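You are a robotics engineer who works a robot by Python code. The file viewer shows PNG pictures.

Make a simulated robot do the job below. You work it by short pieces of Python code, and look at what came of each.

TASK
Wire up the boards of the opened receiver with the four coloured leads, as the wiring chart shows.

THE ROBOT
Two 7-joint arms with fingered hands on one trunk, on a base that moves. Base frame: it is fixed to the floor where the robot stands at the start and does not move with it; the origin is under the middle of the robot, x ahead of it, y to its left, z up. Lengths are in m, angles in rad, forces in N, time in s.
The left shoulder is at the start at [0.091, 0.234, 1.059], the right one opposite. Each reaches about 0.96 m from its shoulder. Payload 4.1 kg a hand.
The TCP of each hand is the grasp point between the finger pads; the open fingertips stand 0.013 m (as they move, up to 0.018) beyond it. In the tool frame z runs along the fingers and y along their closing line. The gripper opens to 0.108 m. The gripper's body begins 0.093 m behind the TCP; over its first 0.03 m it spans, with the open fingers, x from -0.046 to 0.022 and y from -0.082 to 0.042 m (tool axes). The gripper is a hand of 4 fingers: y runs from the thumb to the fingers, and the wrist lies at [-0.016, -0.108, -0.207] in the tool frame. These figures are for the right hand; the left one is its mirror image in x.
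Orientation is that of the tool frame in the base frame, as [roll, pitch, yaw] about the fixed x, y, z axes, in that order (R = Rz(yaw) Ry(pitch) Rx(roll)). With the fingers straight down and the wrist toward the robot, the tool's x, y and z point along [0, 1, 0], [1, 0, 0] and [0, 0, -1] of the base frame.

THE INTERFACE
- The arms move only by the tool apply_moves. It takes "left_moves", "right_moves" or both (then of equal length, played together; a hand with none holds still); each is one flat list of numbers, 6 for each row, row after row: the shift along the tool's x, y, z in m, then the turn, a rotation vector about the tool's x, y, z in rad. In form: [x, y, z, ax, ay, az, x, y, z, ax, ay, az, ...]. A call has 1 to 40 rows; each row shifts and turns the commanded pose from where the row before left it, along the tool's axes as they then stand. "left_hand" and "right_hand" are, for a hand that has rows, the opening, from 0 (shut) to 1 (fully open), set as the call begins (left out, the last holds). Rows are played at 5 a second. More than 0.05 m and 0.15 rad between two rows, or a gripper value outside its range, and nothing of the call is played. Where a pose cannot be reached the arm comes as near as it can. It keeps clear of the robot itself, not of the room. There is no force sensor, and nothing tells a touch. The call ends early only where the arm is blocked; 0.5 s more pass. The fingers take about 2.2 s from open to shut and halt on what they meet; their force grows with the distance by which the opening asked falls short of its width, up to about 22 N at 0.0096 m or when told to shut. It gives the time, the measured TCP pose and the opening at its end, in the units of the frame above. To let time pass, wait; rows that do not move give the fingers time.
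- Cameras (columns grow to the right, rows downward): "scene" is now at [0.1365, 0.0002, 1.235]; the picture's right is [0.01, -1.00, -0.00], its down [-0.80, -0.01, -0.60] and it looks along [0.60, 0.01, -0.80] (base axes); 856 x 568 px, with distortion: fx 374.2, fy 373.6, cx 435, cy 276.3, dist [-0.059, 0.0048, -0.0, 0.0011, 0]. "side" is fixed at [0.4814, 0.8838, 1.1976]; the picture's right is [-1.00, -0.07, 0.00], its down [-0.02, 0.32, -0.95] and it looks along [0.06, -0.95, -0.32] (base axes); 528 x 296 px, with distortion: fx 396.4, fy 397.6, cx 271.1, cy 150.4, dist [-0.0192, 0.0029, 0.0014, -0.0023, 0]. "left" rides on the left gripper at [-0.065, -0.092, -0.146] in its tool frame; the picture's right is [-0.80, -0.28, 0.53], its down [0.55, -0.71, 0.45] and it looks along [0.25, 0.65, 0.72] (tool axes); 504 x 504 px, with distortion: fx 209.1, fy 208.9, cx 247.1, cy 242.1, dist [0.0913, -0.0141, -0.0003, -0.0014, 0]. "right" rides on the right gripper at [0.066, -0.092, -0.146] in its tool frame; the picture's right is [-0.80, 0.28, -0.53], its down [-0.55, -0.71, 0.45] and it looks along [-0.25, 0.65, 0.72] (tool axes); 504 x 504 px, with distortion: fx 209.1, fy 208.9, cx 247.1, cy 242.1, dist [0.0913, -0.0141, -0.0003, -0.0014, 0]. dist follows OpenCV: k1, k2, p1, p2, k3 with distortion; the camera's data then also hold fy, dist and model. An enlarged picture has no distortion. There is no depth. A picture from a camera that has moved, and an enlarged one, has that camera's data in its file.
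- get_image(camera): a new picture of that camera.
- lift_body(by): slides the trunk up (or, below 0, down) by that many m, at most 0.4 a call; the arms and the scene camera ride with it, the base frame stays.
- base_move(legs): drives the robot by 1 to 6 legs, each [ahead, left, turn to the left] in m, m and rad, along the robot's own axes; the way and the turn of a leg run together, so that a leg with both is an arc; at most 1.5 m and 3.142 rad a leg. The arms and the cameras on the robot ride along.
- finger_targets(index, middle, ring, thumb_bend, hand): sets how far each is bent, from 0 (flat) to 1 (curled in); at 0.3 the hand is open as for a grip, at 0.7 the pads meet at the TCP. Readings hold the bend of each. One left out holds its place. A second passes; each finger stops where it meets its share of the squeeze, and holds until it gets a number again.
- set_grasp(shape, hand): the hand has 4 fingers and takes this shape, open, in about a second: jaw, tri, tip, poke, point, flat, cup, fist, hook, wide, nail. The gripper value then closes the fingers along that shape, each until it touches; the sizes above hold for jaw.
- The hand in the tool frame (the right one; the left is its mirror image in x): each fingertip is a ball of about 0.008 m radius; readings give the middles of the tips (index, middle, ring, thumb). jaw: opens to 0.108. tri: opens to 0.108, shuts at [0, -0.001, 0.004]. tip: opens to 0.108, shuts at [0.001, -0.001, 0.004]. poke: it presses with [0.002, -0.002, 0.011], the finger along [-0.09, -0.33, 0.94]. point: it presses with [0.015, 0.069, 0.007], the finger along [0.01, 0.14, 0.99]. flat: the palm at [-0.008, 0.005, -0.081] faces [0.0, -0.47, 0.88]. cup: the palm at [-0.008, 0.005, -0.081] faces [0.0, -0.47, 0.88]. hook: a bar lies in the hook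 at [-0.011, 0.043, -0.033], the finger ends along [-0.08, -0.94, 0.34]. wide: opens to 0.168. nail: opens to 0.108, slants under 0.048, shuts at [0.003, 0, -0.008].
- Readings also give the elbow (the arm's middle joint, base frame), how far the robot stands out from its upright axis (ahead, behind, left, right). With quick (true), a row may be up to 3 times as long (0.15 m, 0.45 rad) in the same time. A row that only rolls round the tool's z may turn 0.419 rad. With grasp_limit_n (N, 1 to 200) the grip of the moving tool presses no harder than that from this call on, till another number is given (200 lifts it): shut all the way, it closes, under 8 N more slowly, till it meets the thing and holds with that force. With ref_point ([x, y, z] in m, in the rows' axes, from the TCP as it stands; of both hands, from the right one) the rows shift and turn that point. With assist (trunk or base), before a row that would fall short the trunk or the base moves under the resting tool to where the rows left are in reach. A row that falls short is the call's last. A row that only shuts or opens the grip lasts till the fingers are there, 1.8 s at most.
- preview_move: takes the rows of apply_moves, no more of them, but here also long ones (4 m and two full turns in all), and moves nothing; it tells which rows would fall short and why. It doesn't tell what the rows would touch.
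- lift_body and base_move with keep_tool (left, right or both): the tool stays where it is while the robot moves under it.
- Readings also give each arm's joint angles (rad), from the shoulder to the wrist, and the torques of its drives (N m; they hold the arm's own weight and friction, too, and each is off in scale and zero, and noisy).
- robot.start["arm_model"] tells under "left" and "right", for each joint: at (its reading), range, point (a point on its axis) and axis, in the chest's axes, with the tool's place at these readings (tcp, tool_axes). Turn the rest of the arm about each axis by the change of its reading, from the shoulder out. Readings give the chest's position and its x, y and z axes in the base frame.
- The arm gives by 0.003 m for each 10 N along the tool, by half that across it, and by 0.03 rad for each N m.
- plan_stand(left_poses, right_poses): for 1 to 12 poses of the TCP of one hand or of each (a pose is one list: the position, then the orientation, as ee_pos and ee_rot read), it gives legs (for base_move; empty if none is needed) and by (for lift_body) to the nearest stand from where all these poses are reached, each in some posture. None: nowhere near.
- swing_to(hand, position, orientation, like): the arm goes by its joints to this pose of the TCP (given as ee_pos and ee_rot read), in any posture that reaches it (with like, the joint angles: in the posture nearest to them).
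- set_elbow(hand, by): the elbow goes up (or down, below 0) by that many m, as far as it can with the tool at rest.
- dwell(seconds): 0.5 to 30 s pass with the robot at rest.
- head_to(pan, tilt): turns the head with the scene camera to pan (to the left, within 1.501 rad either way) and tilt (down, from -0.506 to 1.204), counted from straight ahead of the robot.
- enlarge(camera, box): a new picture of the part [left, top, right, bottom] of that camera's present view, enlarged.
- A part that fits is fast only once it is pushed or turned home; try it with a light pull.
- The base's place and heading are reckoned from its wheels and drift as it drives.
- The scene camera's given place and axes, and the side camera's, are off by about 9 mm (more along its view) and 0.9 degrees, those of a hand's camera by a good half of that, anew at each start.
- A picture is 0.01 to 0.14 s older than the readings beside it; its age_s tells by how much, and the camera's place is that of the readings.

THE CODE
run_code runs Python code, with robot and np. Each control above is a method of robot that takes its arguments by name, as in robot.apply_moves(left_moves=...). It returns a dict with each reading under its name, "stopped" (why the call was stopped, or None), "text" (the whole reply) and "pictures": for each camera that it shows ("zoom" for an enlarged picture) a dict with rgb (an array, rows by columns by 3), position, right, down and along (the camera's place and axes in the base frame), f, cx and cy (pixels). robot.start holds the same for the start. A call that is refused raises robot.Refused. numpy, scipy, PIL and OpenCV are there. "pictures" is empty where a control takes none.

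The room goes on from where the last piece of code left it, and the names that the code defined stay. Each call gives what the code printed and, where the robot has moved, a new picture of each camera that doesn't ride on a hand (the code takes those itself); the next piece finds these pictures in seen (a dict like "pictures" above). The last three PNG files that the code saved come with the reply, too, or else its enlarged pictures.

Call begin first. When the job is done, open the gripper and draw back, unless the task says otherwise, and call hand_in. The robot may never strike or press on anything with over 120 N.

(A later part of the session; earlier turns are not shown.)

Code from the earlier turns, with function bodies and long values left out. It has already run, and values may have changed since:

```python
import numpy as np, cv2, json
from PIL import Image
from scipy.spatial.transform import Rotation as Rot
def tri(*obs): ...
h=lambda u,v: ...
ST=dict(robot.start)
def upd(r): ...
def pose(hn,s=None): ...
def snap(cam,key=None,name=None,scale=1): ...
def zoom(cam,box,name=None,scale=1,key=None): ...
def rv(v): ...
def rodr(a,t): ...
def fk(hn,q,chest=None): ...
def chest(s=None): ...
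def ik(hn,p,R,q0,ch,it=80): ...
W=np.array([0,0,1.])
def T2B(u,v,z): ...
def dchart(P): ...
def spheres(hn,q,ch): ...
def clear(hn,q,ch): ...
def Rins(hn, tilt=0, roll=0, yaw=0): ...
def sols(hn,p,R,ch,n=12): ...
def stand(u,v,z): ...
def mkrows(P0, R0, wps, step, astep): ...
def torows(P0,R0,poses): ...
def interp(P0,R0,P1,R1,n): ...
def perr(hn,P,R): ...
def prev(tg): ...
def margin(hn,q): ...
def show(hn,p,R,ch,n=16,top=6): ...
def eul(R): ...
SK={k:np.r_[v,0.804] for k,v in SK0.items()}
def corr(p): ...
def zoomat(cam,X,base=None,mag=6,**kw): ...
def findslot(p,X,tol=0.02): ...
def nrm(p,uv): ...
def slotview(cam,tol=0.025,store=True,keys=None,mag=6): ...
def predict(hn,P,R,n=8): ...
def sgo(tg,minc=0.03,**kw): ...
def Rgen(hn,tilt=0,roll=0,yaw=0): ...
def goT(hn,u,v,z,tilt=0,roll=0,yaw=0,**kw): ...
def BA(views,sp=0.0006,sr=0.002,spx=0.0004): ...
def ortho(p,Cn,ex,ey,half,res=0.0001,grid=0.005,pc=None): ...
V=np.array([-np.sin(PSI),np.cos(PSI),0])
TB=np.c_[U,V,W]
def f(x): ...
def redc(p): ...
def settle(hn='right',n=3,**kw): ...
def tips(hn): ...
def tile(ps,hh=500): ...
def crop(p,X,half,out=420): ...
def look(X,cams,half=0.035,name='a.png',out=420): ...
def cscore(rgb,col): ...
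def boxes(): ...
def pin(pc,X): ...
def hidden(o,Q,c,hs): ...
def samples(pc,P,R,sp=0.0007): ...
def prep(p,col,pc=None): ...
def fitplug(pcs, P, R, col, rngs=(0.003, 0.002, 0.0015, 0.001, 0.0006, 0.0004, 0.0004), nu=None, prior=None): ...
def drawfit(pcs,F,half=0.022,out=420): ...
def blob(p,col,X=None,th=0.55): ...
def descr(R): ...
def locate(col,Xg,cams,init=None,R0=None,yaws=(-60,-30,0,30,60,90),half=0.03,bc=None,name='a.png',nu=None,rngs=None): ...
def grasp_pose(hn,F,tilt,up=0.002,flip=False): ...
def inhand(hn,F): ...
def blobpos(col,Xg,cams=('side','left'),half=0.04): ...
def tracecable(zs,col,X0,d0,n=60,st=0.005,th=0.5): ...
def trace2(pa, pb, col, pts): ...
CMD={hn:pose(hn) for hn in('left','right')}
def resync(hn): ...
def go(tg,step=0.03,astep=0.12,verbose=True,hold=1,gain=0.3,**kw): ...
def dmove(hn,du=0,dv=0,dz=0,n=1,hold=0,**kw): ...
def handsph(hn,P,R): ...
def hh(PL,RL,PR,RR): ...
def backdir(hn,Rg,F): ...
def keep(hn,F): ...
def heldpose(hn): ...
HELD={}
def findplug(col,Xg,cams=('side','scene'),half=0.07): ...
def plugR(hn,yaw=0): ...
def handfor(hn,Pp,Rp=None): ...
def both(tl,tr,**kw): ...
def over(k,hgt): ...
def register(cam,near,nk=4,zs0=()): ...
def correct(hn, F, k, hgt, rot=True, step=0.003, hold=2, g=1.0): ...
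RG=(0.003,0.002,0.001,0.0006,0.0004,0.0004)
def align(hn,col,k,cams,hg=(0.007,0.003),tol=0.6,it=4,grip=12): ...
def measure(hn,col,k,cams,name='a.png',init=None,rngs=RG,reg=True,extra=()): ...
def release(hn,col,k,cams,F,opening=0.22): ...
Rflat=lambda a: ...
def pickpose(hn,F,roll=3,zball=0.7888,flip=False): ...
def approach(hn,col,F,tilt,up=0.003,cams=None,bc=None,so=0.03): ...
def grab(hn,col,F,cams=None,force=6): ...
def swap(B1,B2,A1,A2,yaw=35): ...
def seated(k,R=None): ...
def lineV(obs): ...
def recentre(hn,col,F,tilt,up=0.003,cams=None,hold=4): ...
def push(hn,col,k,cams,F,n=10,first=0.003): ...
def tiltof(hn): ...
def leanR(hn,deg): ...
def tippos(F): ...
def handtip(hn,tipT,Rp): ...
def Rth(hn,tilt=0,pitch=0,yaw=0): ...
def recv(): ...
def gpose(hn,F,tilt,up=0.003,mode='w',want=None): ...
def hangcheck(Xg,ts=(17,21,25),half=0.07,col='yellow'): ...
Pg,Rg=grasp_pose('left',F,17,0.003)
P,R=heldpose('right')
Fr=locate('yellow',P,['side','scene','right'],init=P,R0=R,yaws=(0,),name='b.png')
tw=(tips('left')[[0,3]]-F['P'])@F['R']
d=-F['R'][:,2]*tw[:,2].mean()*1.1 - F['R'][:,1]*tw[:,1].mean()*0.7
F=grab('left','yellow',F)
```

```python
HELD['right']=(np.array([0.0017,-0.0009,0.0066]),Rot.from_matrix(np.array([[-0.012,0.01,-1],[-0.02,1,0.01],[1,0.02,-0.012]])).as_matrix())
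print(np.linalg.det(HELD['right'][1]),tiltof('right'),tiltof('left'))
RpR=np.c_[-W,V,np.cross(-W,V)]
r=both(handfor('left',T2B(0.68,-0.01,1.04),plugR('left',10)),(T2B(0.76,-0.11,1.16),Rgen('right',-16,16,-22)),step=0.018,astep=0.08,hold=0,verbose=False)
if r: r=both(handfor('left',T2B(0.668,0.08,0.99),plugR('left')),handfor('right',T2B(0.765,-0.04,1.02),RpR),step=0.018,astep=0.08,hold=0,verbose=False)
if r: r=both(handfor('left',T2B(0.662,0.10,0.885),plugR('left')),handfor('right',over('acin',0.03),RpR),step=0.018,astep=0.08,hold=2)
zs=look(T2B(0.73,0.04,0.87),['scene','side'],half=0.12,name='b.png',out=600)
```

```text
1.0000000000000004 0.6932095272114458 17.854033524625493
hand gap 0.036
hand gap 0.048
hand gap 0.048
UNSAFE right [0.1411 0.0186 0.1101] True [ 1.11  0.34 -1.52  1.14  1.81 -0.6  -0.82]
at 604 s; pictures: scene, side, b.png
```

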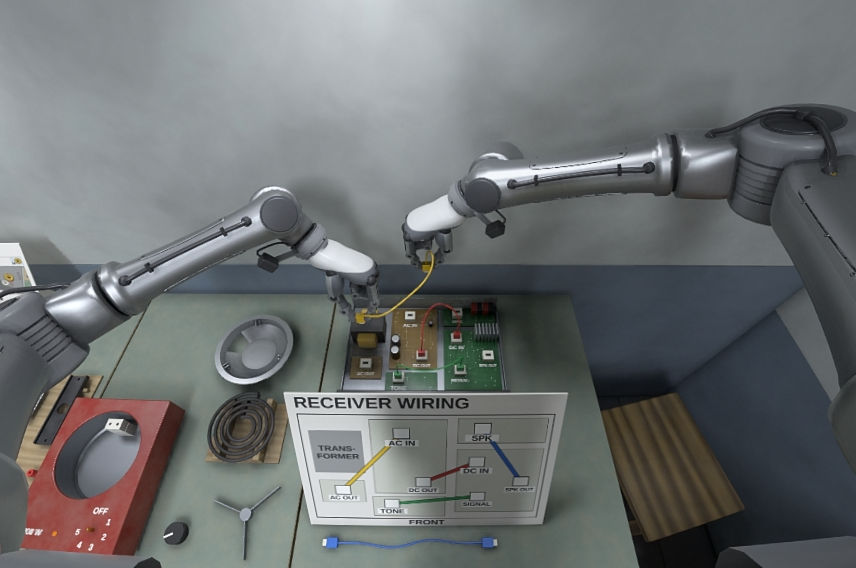

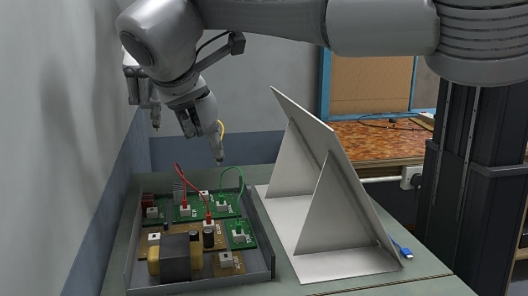

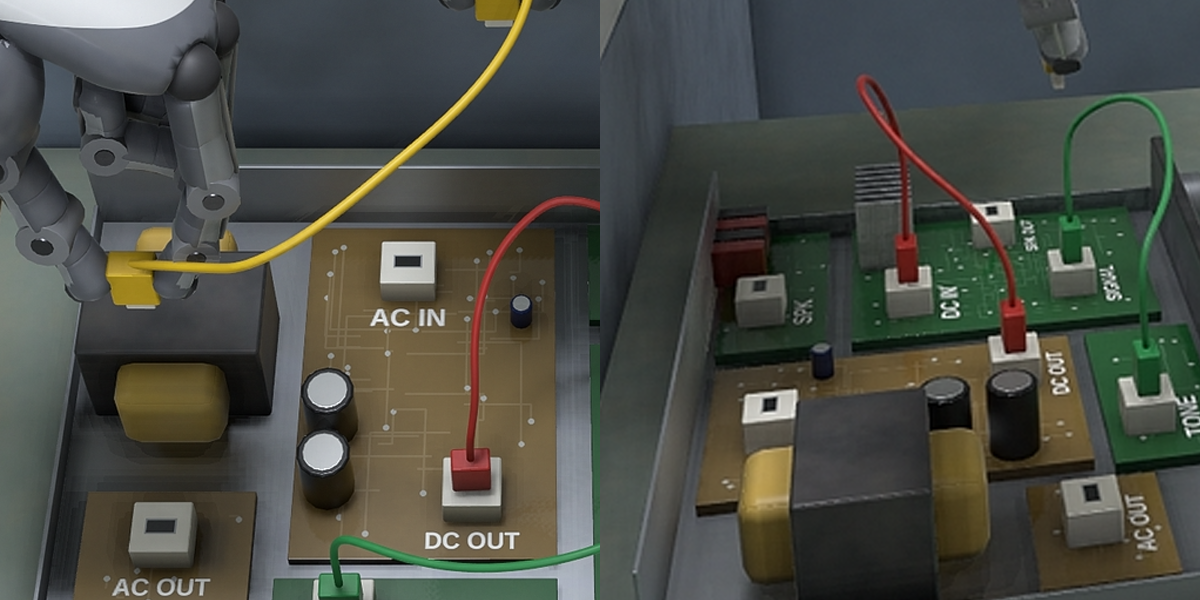

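```python
r=both(handfor('left',T2B(0.665,0.095,0.88),plugR('left')),handfor('right',over('acin',0.02),RpR),step=0.018,astep=0.08,hold=2,minc=0.012)
F=measure('right','yellow','acin',['scene','right','side']); inhand('right',F)
```

```text
hand gap 0.044
left err [ 0.5  1.3 -1.5] [0.  0.  0.2] clr [0.111 0.087 0.13 ] q [ 0.63  0.73 -0.93  1.62  1.62 -1.16 -0.76] gap 0.0125 t 608.4
right err [ 0.   1.8 -1.4] [-0.  -0.1  0. ] clr [0.134 0.021 0.102] q [ 1.09  0.33 -1.51  1.13  1.78 -0.6  -0.82] gap 0.0097 t 608.4
acin: tip-slot mm [-0.73  1.29 19.11] lean u,v/yaw [-1.3 -0.8  0.4] [(77, 100), (47, 90), (24, 100)] [146, 148, 145] t 608.4 gap 0.0097
right plug in tool mm [ 2.1 -1.1  6.1] axis [ 0.011 -0.033  0.999] width [0.017 0.999 0.033] | tips in plug frame [[-1.5, 12.9, 1.2], [-2.8, -14.3, 2.6]] gap 0.0097
at 608 s; pictures: scene, side, a.png
```

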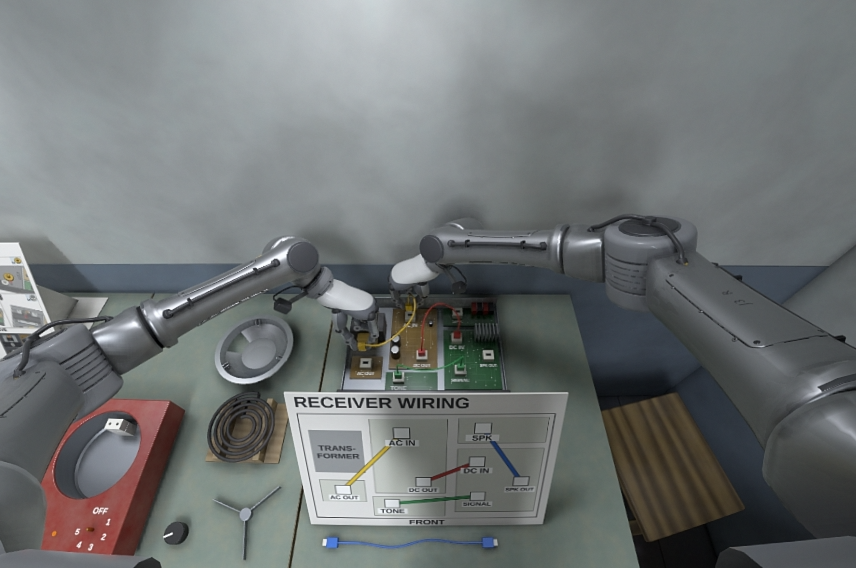

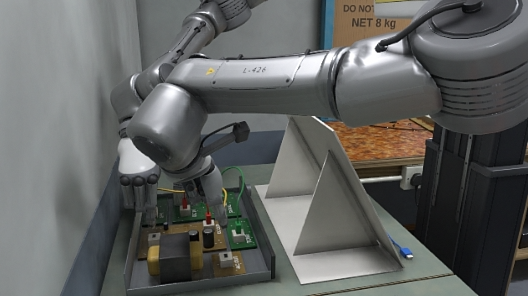

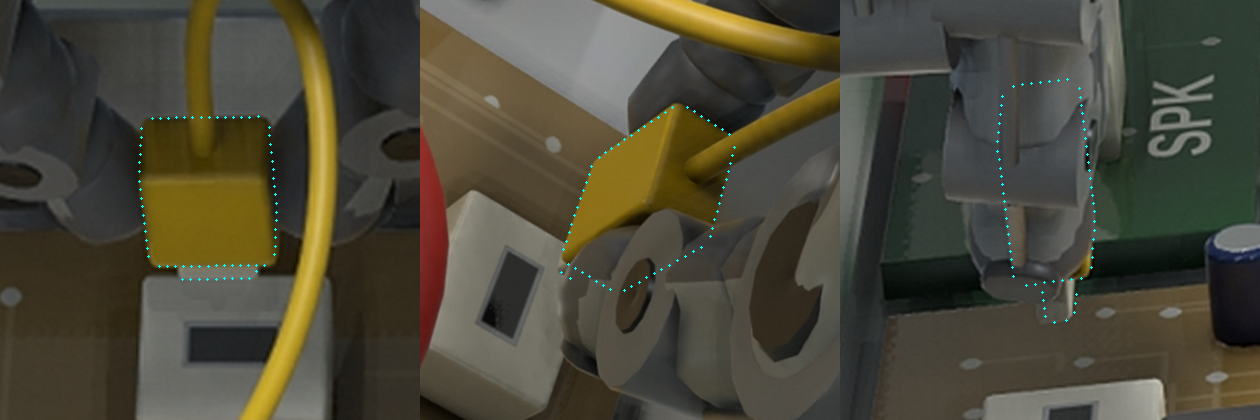

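```python
keep('right',F)
cams=['scene','right','side']
F=align('right','yellow','acin',cams,grip=7,it=3,tol=0.7); print(clear('right',ST['right_joint angles'],chest()))
```

```text
acin: tip-slot mm [-0.37 -0.59  8.34] lean u,v/yaw [-0.1  0.  -0.3] [(82, 100), (25, 90), (24, 100)] [128, 131, 127] t 609.8 gap 0.0099
acin: tip-slot mm [ 0.52 -0.2   4.75] lean u,v/yaw [ 0.7  0.3 -0.2] [(80, 98), (38, 89), (17, 100)] [135, 131, 134, 131, 131] t 610.8 gap 0.0099
right plug in tool mm [ 2.3 -1.8  3.5] axis [ 0.003 -0.028  1.   ] width [0.012 1.    0.028] | tips in plug frame [[1.2, 13.6, 1.4], [-0.2, -13.6, 2.9]] gap 0.0099
[25.44, 3.0, 7.17, 1.4, -0.25, 0.53, 0.13]
(np.float64(0.12149865491308176), np.float64(0.027409292852246622), np.float64(0.08405022216440206))
at 611 s; pictures: scene, side, a.png
```

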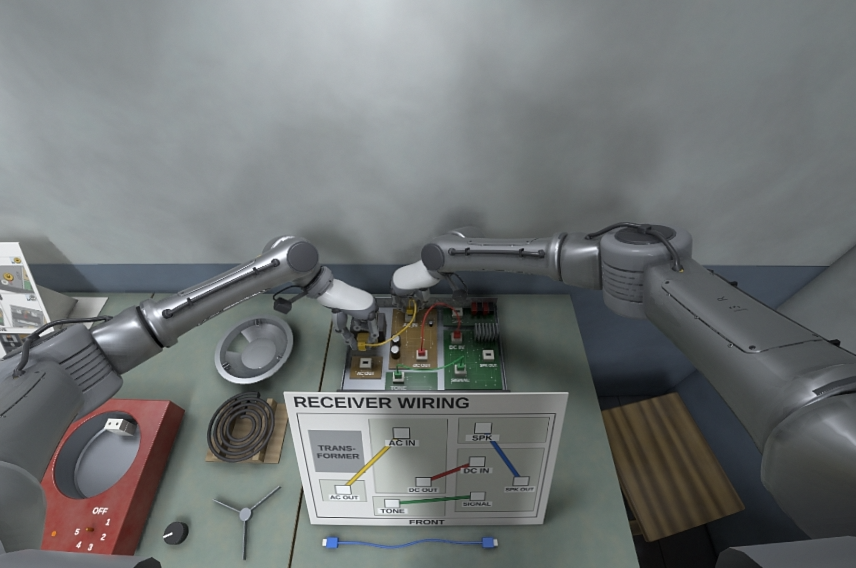

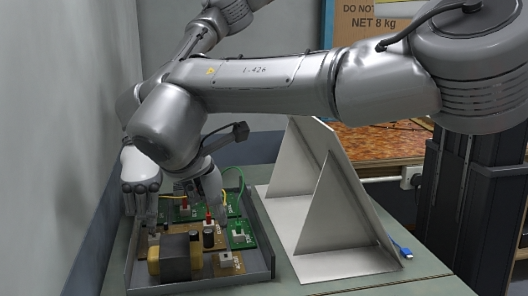

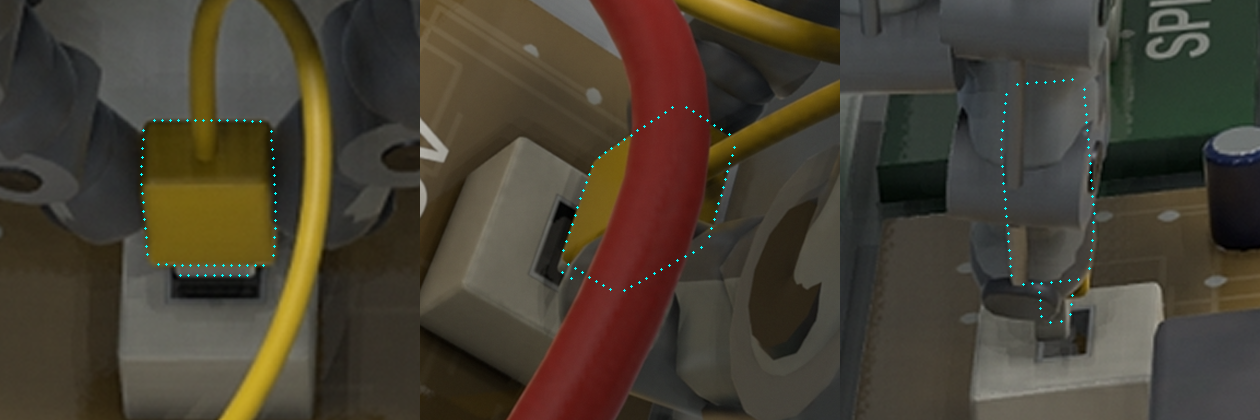

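```python
HELD['right']=(np.array([0.0021,-0.0011,0.0061]),HELD['right'][1])
p0=pose('right')[0]
dmove('right',-0.0015,0,-0.0005,n=1,hold=3); print((pose('right')[0]-p0)@TB*1000)
F=measure('right','yellow','acin',['scene','side'],rngs=RG[2:]); inhand('right',F)
zs=look(SK['acin']+W*0.003,['scene','side'],half=0.013,name='b.png',out=520)
```

```text
[-0.471  -0.1677 -0.5   ]
acin: tip-slot mm [0.27 0.5  1.97] lean u,v/yaw [0.9 1.6 1.8] [(74, 97), (22, 100)] [95, 96, 92, 54, 76] t 611.7 gap 0.0099
right plug in tool mm [ 2.2 -1.4  5.8] axis [ 0.    -0.004  1.   ] width [0.047 0.999 0.004] | tips in plug frame [[-0.8, 13.1, 1.7], [-2.8, -14.1, 2.3]] gap 0.0099
at 612 s; pictures: scene, side, a.png, b.png
```

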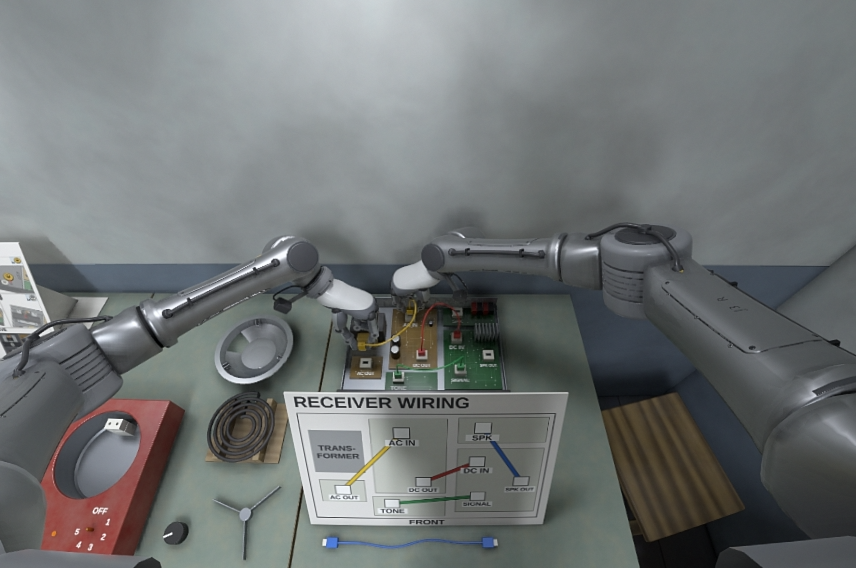

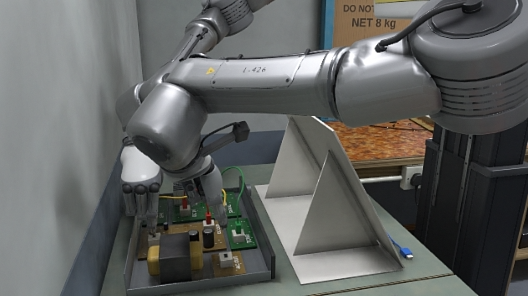

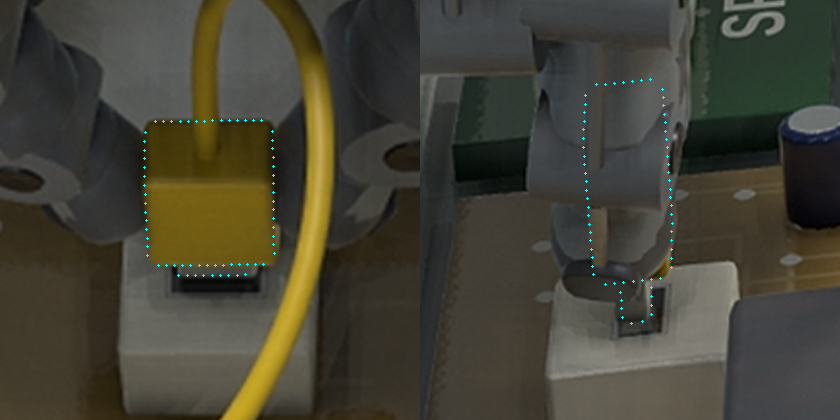

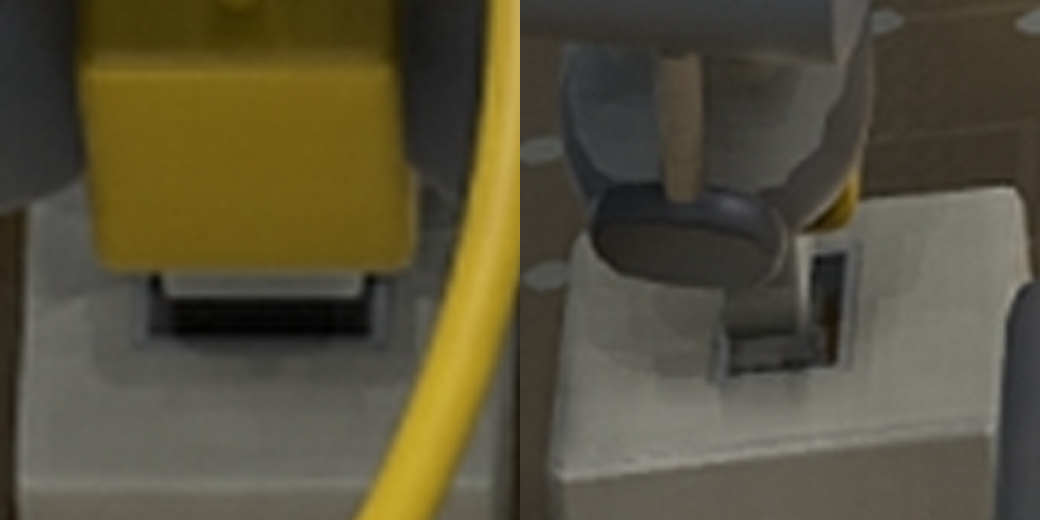

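```python
p0=pose('right')[0]
dmove('right',-0.0009,0,0,n=1,hold=2); print((pose('right')[0]-p0)@TB*1000)
zs=look(SK['acin']+W*0.003,['scene','side'],half=0.013,name='b.png',out=520); im1=np.array(Image.open('b.png'))
dmove('right',0,0,-0.003,n=2,hold=2); print((pose('right')[0]-p0)@TB*1000,(pose('right')[0]-CMD['right'][0])@TB*1000)
F=measure('right','yellow','acin',['scene','side'],rngs=RG[2:]); inhand('right',F)
zs=look(SK['acin']+W*0.003,['scene','side'],half=0.013,name='b.png',out=520)
Image.fromarray(np.vstack([im1,np.array(Image.open('b.png'))])).save('b.png')
```

```text
[-1.7292 -0.5096  0.1   ]
[-2.1666  0.7783 -0.6   ] [-0.0855  0.5253  2.6545]
acin: tip-slot mm [-1.16  0.95  0.12] lean u,v/yaw [1.9 1.2 2.4] [(68, 82), (15, 100)] [81, 76, 80, 71, 83] t 613.3 gap 0.01
right plug in tool mm [ 1.7 -1.6  7. ] axis [-0.017 -0.012  1.   ] width [0.057 0.998 0.013] | tips in plug frame [[-2.2, 13.3, 1.4], [-3.9, -13.9, 1.8]] gap 0.01
at 613 s; pictures: scene, side, a.png, b.png
```

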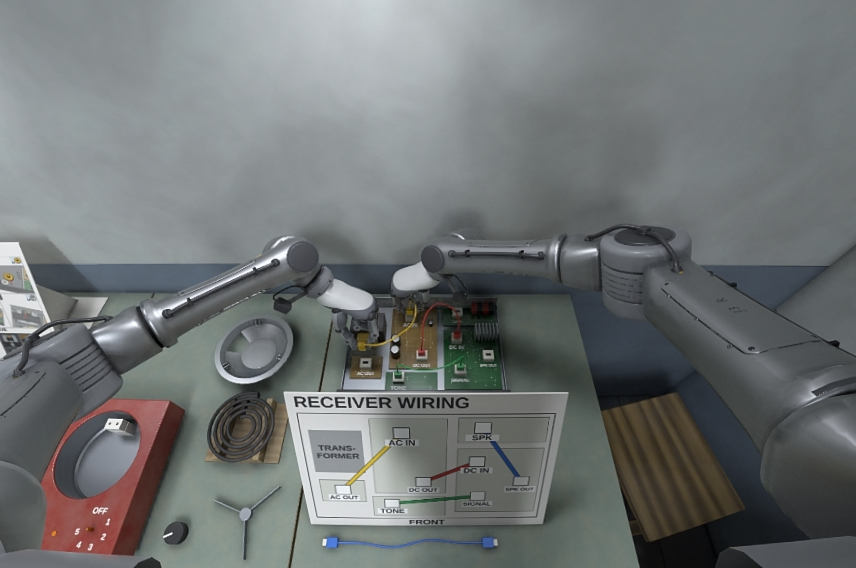

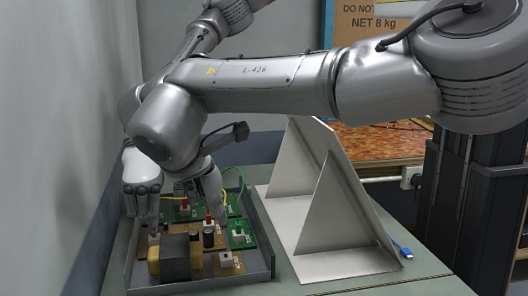

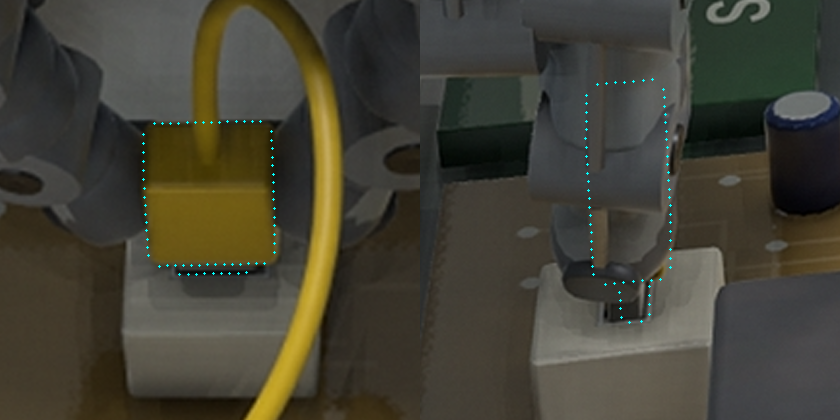

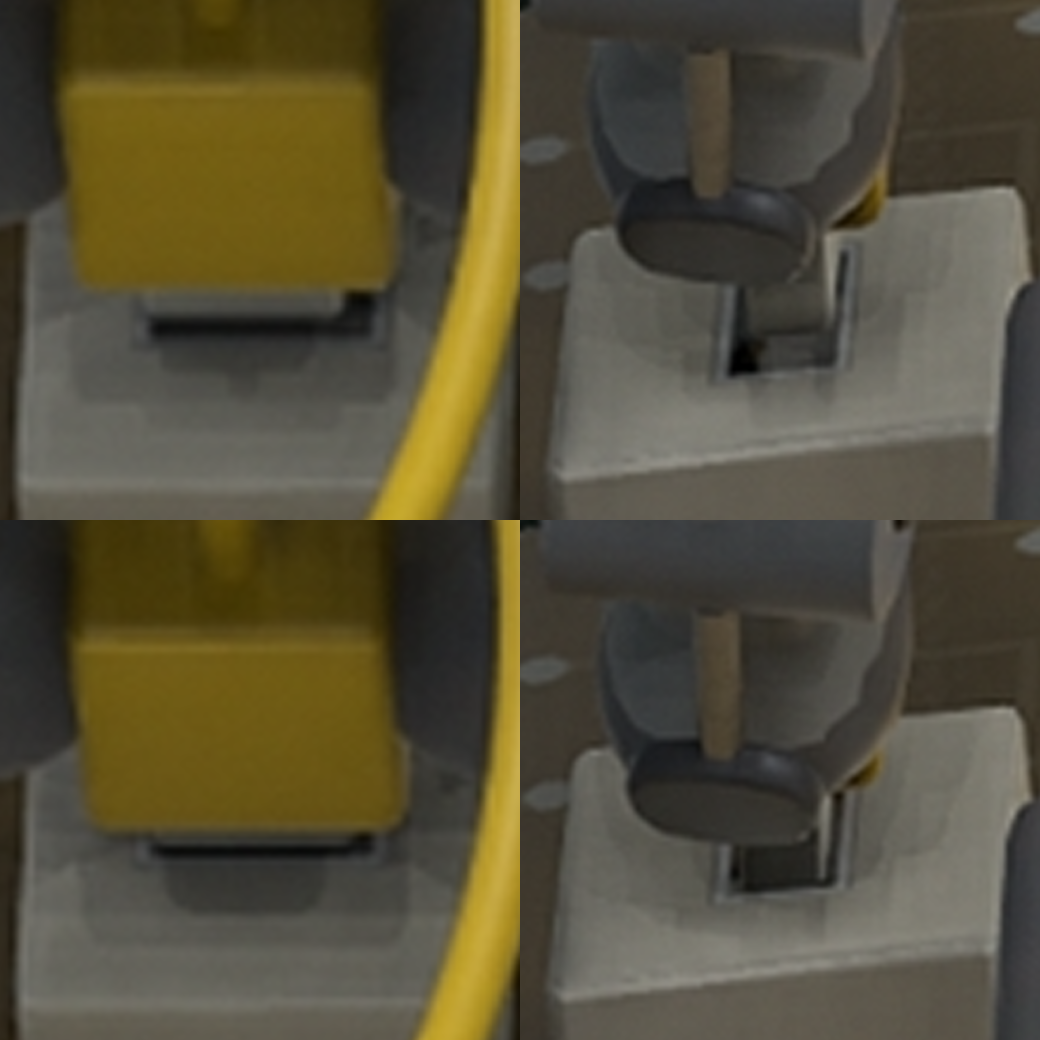

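```python
settle('right',1,right_hand=0,grasp_limit_n=11)
tq0=np.array(ST['right_joint torques']); ims=[]
for i in range(4):
    dmove('right',0.0002,-0.0003 if i==0 else 0,-0.002,n=1,hold=2)
    lag=(pose('right')[0]-CMD['right'][0])@TB*1000
    zs=look(SK['acin']+W*0.006,['scene','side'],half=0.02,name='b.png',out=380); ims.append(np.array(Image.open('b.png')))
    print('z',(pose('right')[0][2]-p0[2])*1000,'lag',lag.round(1),'dq',(np.array(ST['right_joint torques'])-tq0).round(1)[:5],ST['right_finger_gap'])
    if lag[2]>5.5: break
Image.fromarray(np.hstack([np.vstack([im[:,:380],im[:,380:]]) for im in ims])).save('b.png')
F=measure('right','yellow','acin',['scene','side','right']); inhand('right',F)
```

```text
z -1.7000000000000348 lag [-0.  -0.1  3.6] dq [-2.2 -0.5 -1.  -0.5  0.1] 0.0087
z -2.9000000000000137 lag [-0.7  0.7  4.4] dq [-2.5 -1.  -1.5 -0.8  0. ] 0.0087
z -5.099999999999993 lag [ 0.1 -0.3  4.2] dq [-3.8 -1.4 -1.9 -0.9  0. ] 0.0087
z -9.399999999999963 lag [-0.1  0.1  1.9] dq [-3.2 -1.1 -2.  -0.4  0. ] 0.0085
acin: tip-slot mm [-1.3   1.18 -4.05] lean u,v/yaw [0.2 1.  2. ] [(66, 98), (15, 100), (46, 89)] [127, 127, 127, 127, 126] t 617.1 gap 0.0085
right plug in tool mm [ 2.2 -0.4  2.4] axis [ 0.014 -0.015  1.   ] width [0.051 0.999 0.014] | tips in plug frame [[2.4, 12.2, 1.7], [0.5, -14.8, 1.5]] gap 0.0085
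at 617 s; pictures: scene, side, b.png, a.png
```

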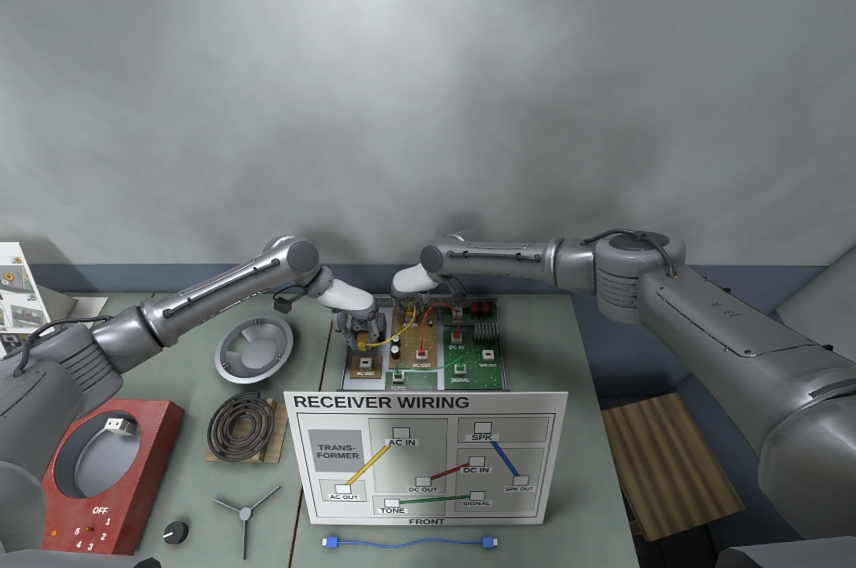

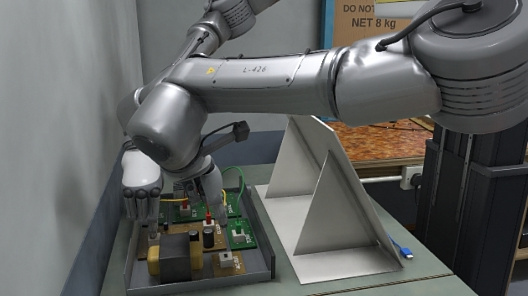

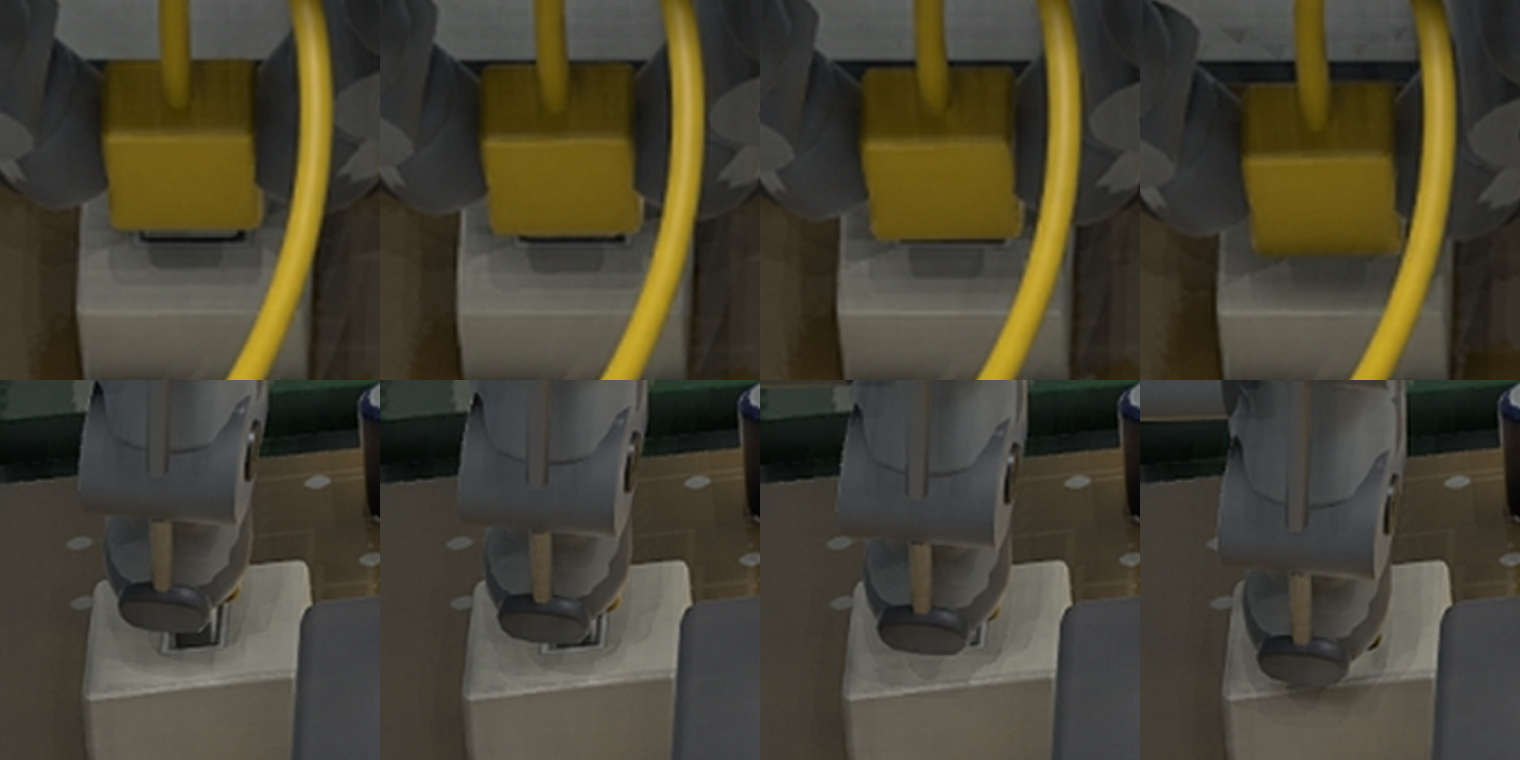

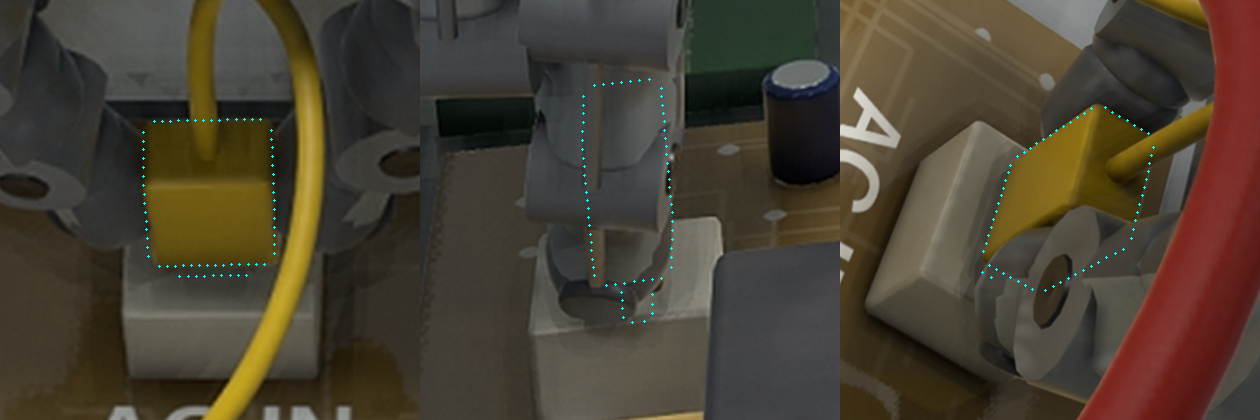

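```python
dmove('right',0,0,-0.0015,n=1,hold=2); print((pose('right')[0][2]-p0[2])*1000,(pose('right')[0]-CMD['right'][0])@TB*1000,(np.array(ST['right_joint torques'])-tq0).round(1)[:5])
F=release('right','yellow','acin',['scene','right'],F,opening=0.22)
dmove('right',0.008,0,0.03,n=3)
r=goT('right',0.785,-0.01,0.96,tilt=-4,minc=0.012,step=0.025,hold=0,verbose=False)
r=goT('right',0.72,-0.13,1.02,tilt=0,minc=0.012,step=0.03)
F=measure('right','yellow','acin',['scene','side'],init=seated('acin'))
```

```text
-8.000000000000007 [-0.8093  1.7441  4.7545] [-3.7 -1.5 -1.9 -0.6  0. ]
acin: tip-slot mm [ 0.02  1.05 -7.18] lean u,v/yaw [-0.1  0.4  2. ] [(66, 99), (45, 88)] [109, 109, 109, 111, 109] t 621.3 gap 0.0059
right plug in tool mm [-0.8 -1.6  9.8] axis [ 0.015 -0.025  1.   ] width [0.052 0.998 0.025] | tips in plug frame [[-5.5, 13.4, -1.1], [-5.3, -15.6, -1.3]] gap 0.0059
right err [-0.  -0.3  1.4] [-0.1 -0.1  0.2] clr [0.156 0.092 0.274] q [ 1.32  0.92 -1.67  1.95  1.62 -0.51 -0.41] gap 0.0255 t 626.8
acin: tip-slot mm [ 0.43  0.09 -6.52] lean u,v/yaw [ 0.8 -1.   0.9] [(71, 97), (59, 101)] [130, 128, 130, 108, 127] t 626.8 gap 0.0255
at 627 s; pictures: scene, side, a.png
```

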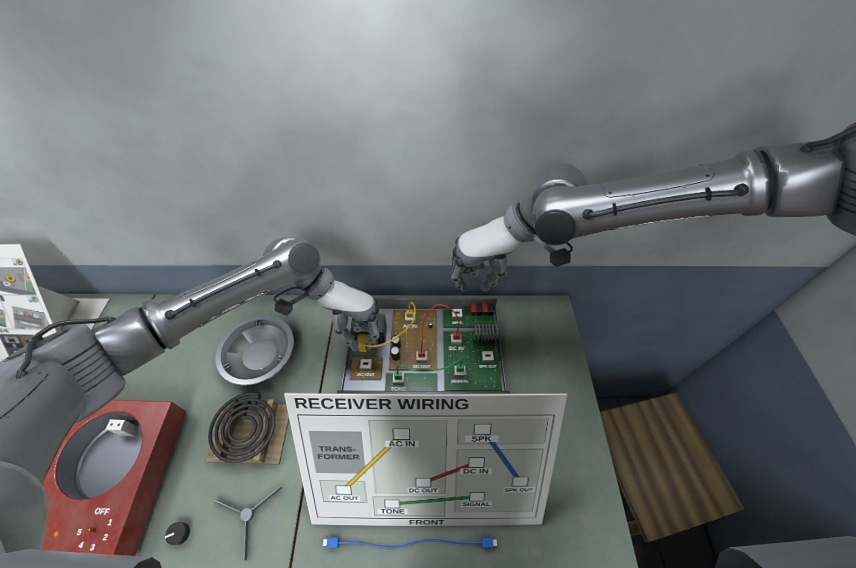

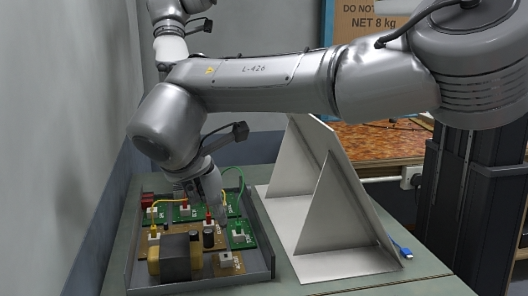

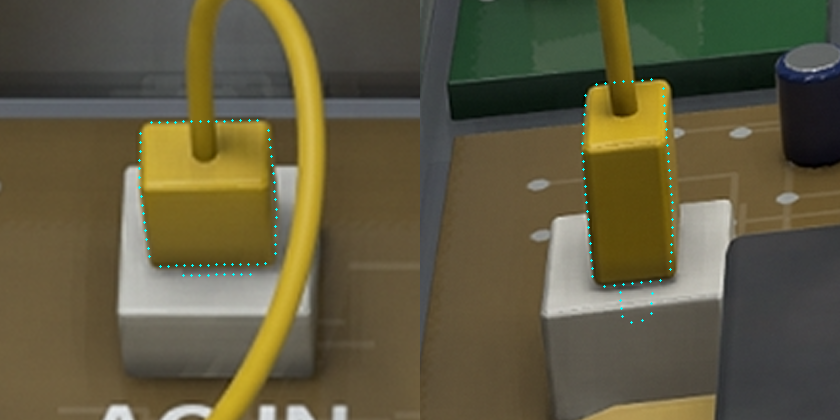

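```python
sgo({'left':handfor('left',over('acout',0.02))},step=0.012,hold=2,verbose=False)
cams=['scene','left','side']
F=measure('left','yellow','acout',cams,name=None); inhand('left',F); keep('left',F)
F=align('left','yellow','acout',cams,grip=10,it=3,tol=0.7)
zs=look(SK['acout']+W*0.003,['scene','side'],half=0.013,name='b.png',out=520)
```

```text
acout: tip-slot mm [ 0.45 -0.69 17.81] lean u,v/yaw [-0.8 -0.3 -0.9] [(63, 81), (27, 81), (7, 99)] [97, 83, 97] t 627.8 gap 0.0125
left plug in tool mm [1.4 0.3 7.5] axis [ 0.293 -0.005  0.956] width [ 0.065 -0.998 -0.025] | tips in plug frame [[-4.2, -13.1, -0.2], [-5.0, 15.2, -0.7]] gap 0.0125
acout: tip-slot mm [ 0.97 -0.04  6.98] lean u,v/yaw [-0.4  0.8  1.6] [(57, 84), (31, 81), (5, 100)] [93, 91, 92] t 629.1 gap 0.0121
acout: tip-slot mm [0.06 0.1  3.76] lean u,v/yaw [0.  0.7 0.9] [(62, 82), (31, 81), (8, 100)] [101, 100, 101, 97, 101] t 630.4 gap 0.0121
left plug in tool mm [2.4 0.4 7.5] axis [ 0.295 -0.018  0.955] width [ 0.043 -0.999 -0.032] | tips in plug frame [[-4.6, -13.0, -1.4], [-5.0, 13.4, -1.6]] gap 0.0121
[14.83, 7.2, 7.45, 4.57, -0.03, 0.41, 0.04]
at 630 s; pictures: scene, side, a.png, b.png
```

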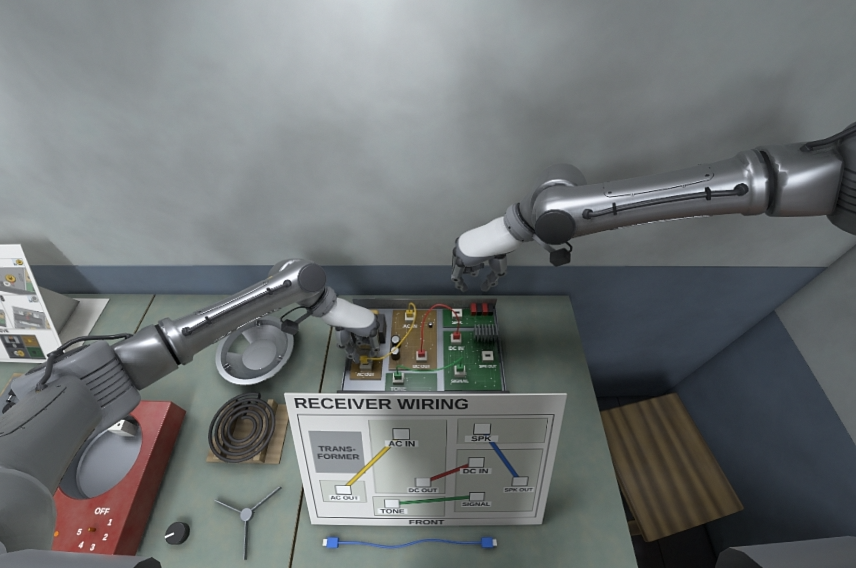

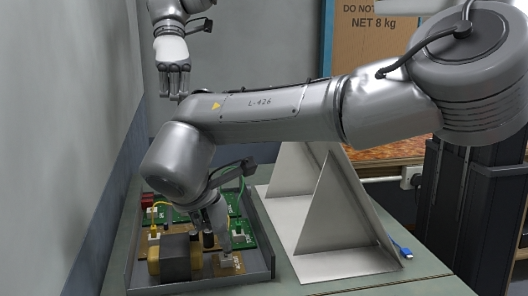

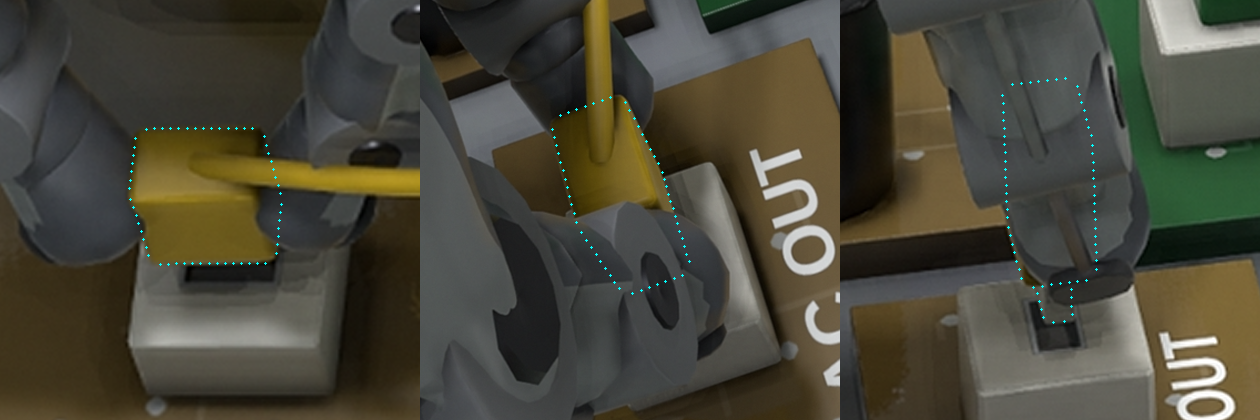

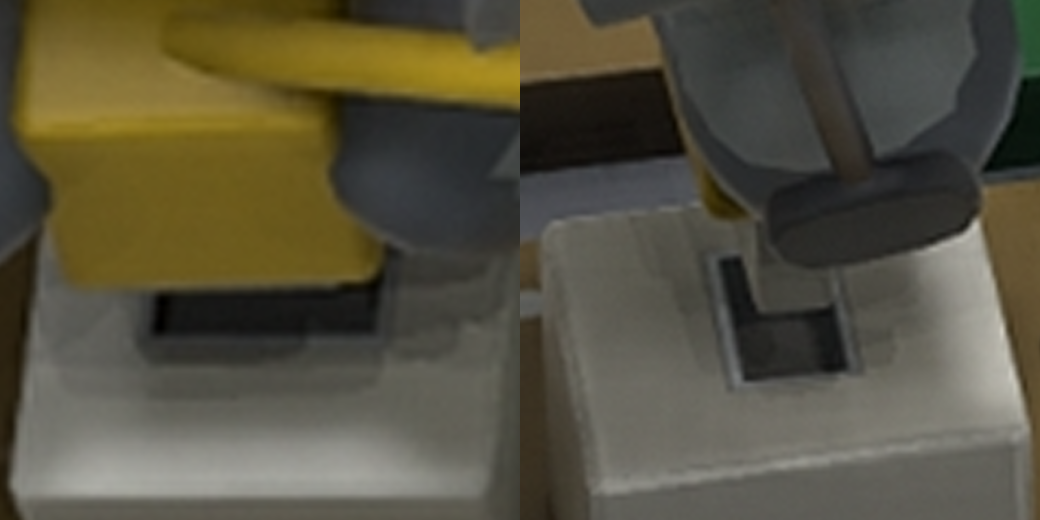

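```python
settle('left',1,left_hand=0,grasp_limit_n=12)
F=push('left','yellow','acout',cams,F,n=9,first=0.003)
```

```text
acout: tip-slot mm [0.   0.43 0.45] lean u,v/yaw [-0.3  1.5  0.5] [(62, 82), (33, 81), (10, 100)] [104, 104, 103, 103, 105, 103] t 632.4 gap 0.0115
   lag [-0.3  0.2 -0.3] dtorque [-0.4  0.6 -1.   0.4 -0.1]
acout: tip-slot mm [-0.75  0.3   0.75] lean u,v/yaw [-2.7  2.2  0.8] [(61, 82), (39, 82), (3, 100)] [97, 96, 102, 103, 102, 97] t 633.5 gap 0.0116
   lag [ 0.6 -1.1  1.7] dtorque [-0.3  0.2 -0.5  0.2 -0. ]
acout: tip-slot mm [-1.03 -0.15  0.54] lean u,v/yaw [-1.4  2.5  0.8] [(60, 83), (37, 82), (3, 100)] [99, 99, 99, 99, 100, 97] t 634.6 gap 0.0108
   lag [ 0.5 -0.6  2.3] dtorque [-1.4  0.6 -0.6 -1.9 -0.4]
acout: tip-slot mm [-0.56 -0.06 -1.84] lean u,v/yaw [-2.8  1.8  1.1] [(61, 83), (37, 82), (1, 99)] [97, 98, 97, 97, 81, 99] t 635.7 gap 0.0111
   lag [0.1 0.3 1.3] dtorque [-2.3  0.8 -1.8 -2.3 -0.5]
acout: tip-slot mm [-0.71 -0.08 -1.36] lean u,v/yaw [-3.7  3.   1.5] [(59, 84), (40, 85), (4, 99)] [102, 100, 102, 103, 102, 99] t 636.8 gap 0.0111
   lag [ 1.  -1.   3.7] dtorque [-2.6 -0.2 -2.8 -2.6 -0.5]
acout: tip-slot mm [-0.72 -0.26 -3.97] lean u,v/yaw [-3.5  1.8  0.4] [(61, 84), (38, 82), (4, 100)] [100, 103, 101, 101, 99, 100] t 637.9 gap 0.0101
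   lag [-0.1 -0.8  4.5] dtorque [-3.5  0.4 -1.8 -2.4 -0.7]
acout: tip-slot mm [-0.87  0.07 -6.1 ] lean u,v/yaw [-1.2  1.7 -1.4] [(59, 84), (38, 82), (2, 100)] [99, 99, 75, 77, 70, 74] t 639.0 gap 0.0098
   lag [ 0.9 -1.1  4.3] dtorque [-3.2  0.8 -1.5 -2.6 -0.6]
acout: tip-slot mm [-0.87 -0.08 -6.08] lean u,v/yaw [-1.9 -0.  -1.8] [(60, 82), (39, 81), (3, 99)] [95, 102, 96, 96, 97, 101] t 640.1 gap 0.0102
   lag [ 1.8 -1.4  4.5] dtorque [-4.3  0.5 -2.5 -3.4 -1. ]
left plug in tool mm [-1.5  0.5  5. ] axis [ 0.262 -0.012  0.965] width [ 0.091 -0.995 -0.037] | tips in plug frame [[0.3, -13.4, 0.4], [-2.3, 13.4, 0.2]] gap 0.0102
at 640 s; pictures: scene, side, a.png
```

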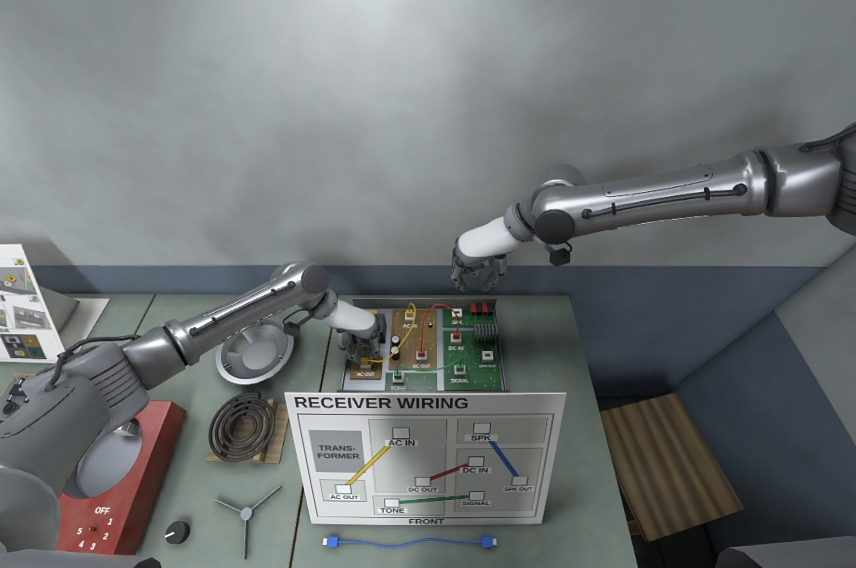

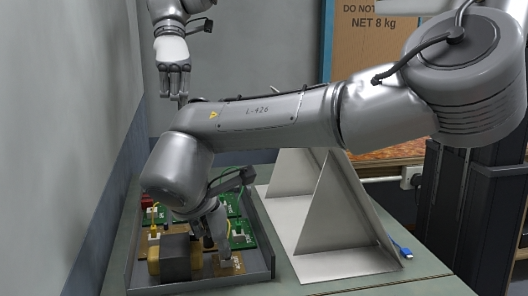

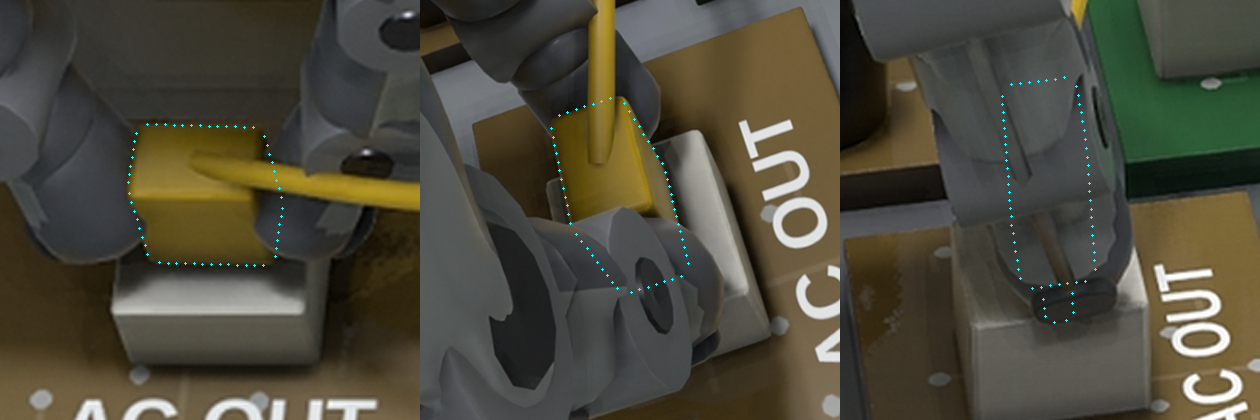

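```python
F=release('left','yellow','acout',['scene','left'],F,opening=0.24)
dmove('left',0.01,0.002,0.03,n=3)
r=goT('left',0.69,0.11,0.95,tilt=15,step=0.025,hold=0,verbose=False)
r=goT('left',0.66,0.22,1.05,tilt=5)
r=goT('right',0.66,-0.28,1.06,tilt=0)
ims=[]
for col,k in (('yellow','acout'),('yellow','acin'),('red','dcout'),('red','dcin'),('green','tone'),('green','signal')):
    F=measure('left',col,k,['scene','side'],init=seated(k)); ims.append(np.array(Image.open('a.png').resize((560,280))))
Image.fromarray(np.vstack([np.hstack(ims[i:i+2]) for i in (0,2,4)])).save('a.png')
```

```text
acout: tip-slot mm [-0.6  -0.26 -5.71] lean u,v/yaw [-1.7 -0.3 -1.7] [(69, 82), (39, 81)] [108, 108, 108, 108, 108] t 643.2 gap 0.0086
left plug in tool mm [-0.4  0.1  5.9] axis [ 0.268 -0.001  0.964] width [ 0.09  -0.996 -0.027] | tips in plug frame [[-0.7, -13.8, 2.5], [-1.9, 14.5, -0.7]] gap 0.0086
left err [-0.3  1.6 -1. ] [0.  0.  0.2] clr [0.149 0.135 0.3  ] q [ 0.57  1.17 -0.68  2.02  1.78 -1.2  -0.82] gap 0.0242 t 648.7
right err [ 1.3 -0.5 -2.4] [-0.1 -0.1  0.2] clr [0.145 0.152 0.311] q [ 1.23  1.33 -1.59  2.16  1.85 -0.59 -0.76] gap 0.0255 t 650.7
acout: tip-slot mm [-0.77 -0.34 -6.65] lean u,v/yaw [-1.8 -0.7 -1.6] [(75, 82), (61, 99)] [136, 136, 136, 124, 136] t 650.7 gap 0.0242
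acin: tip-slot mm [ 0.49 -0.02 -6.47] lean u,v/yaw [ 0.9 -1.3  0.7] [(69, 95), (60, 102)] [128, 129, 128, 113, 129] t 650.7 gap 0.0242
dcout: tip-slot mm [-0.61 -0.37 -4.6 ] lean u,v/yaw [-1.6 -1.2  2.8] [(71, 82), (25, 98)] [91, 93, 95, 96, 94] t 650.7 gap 0.0242
dcin: tip-slot mm [-0.78  0.01 -6.61] lean u,v/yaw [-2.2  1.1 -1. ] [(78, 95), (50, 100)] [127, 128, 128, 118, 128] t 650.7 gap 0.0242
tone: tip-slot mm [-0.6  -0.42 -6.5 ] lean u,v/yaw [-1.3 -1.1  0.6] [(71, 82), (46, 98)] [110, 117, 114, 96, 114] t 650.7 gap 0.0242
signal: tip-slot mm [-0.74  0.45 -6.48] lean u,v/yaw [-1.3  0.7  1.2] [(75, 80), (37, 97)] [111, 111, 111, 103, 112] t 650.7 gap 0.0242
at 651 s; pictures: scene, side, a.png
```

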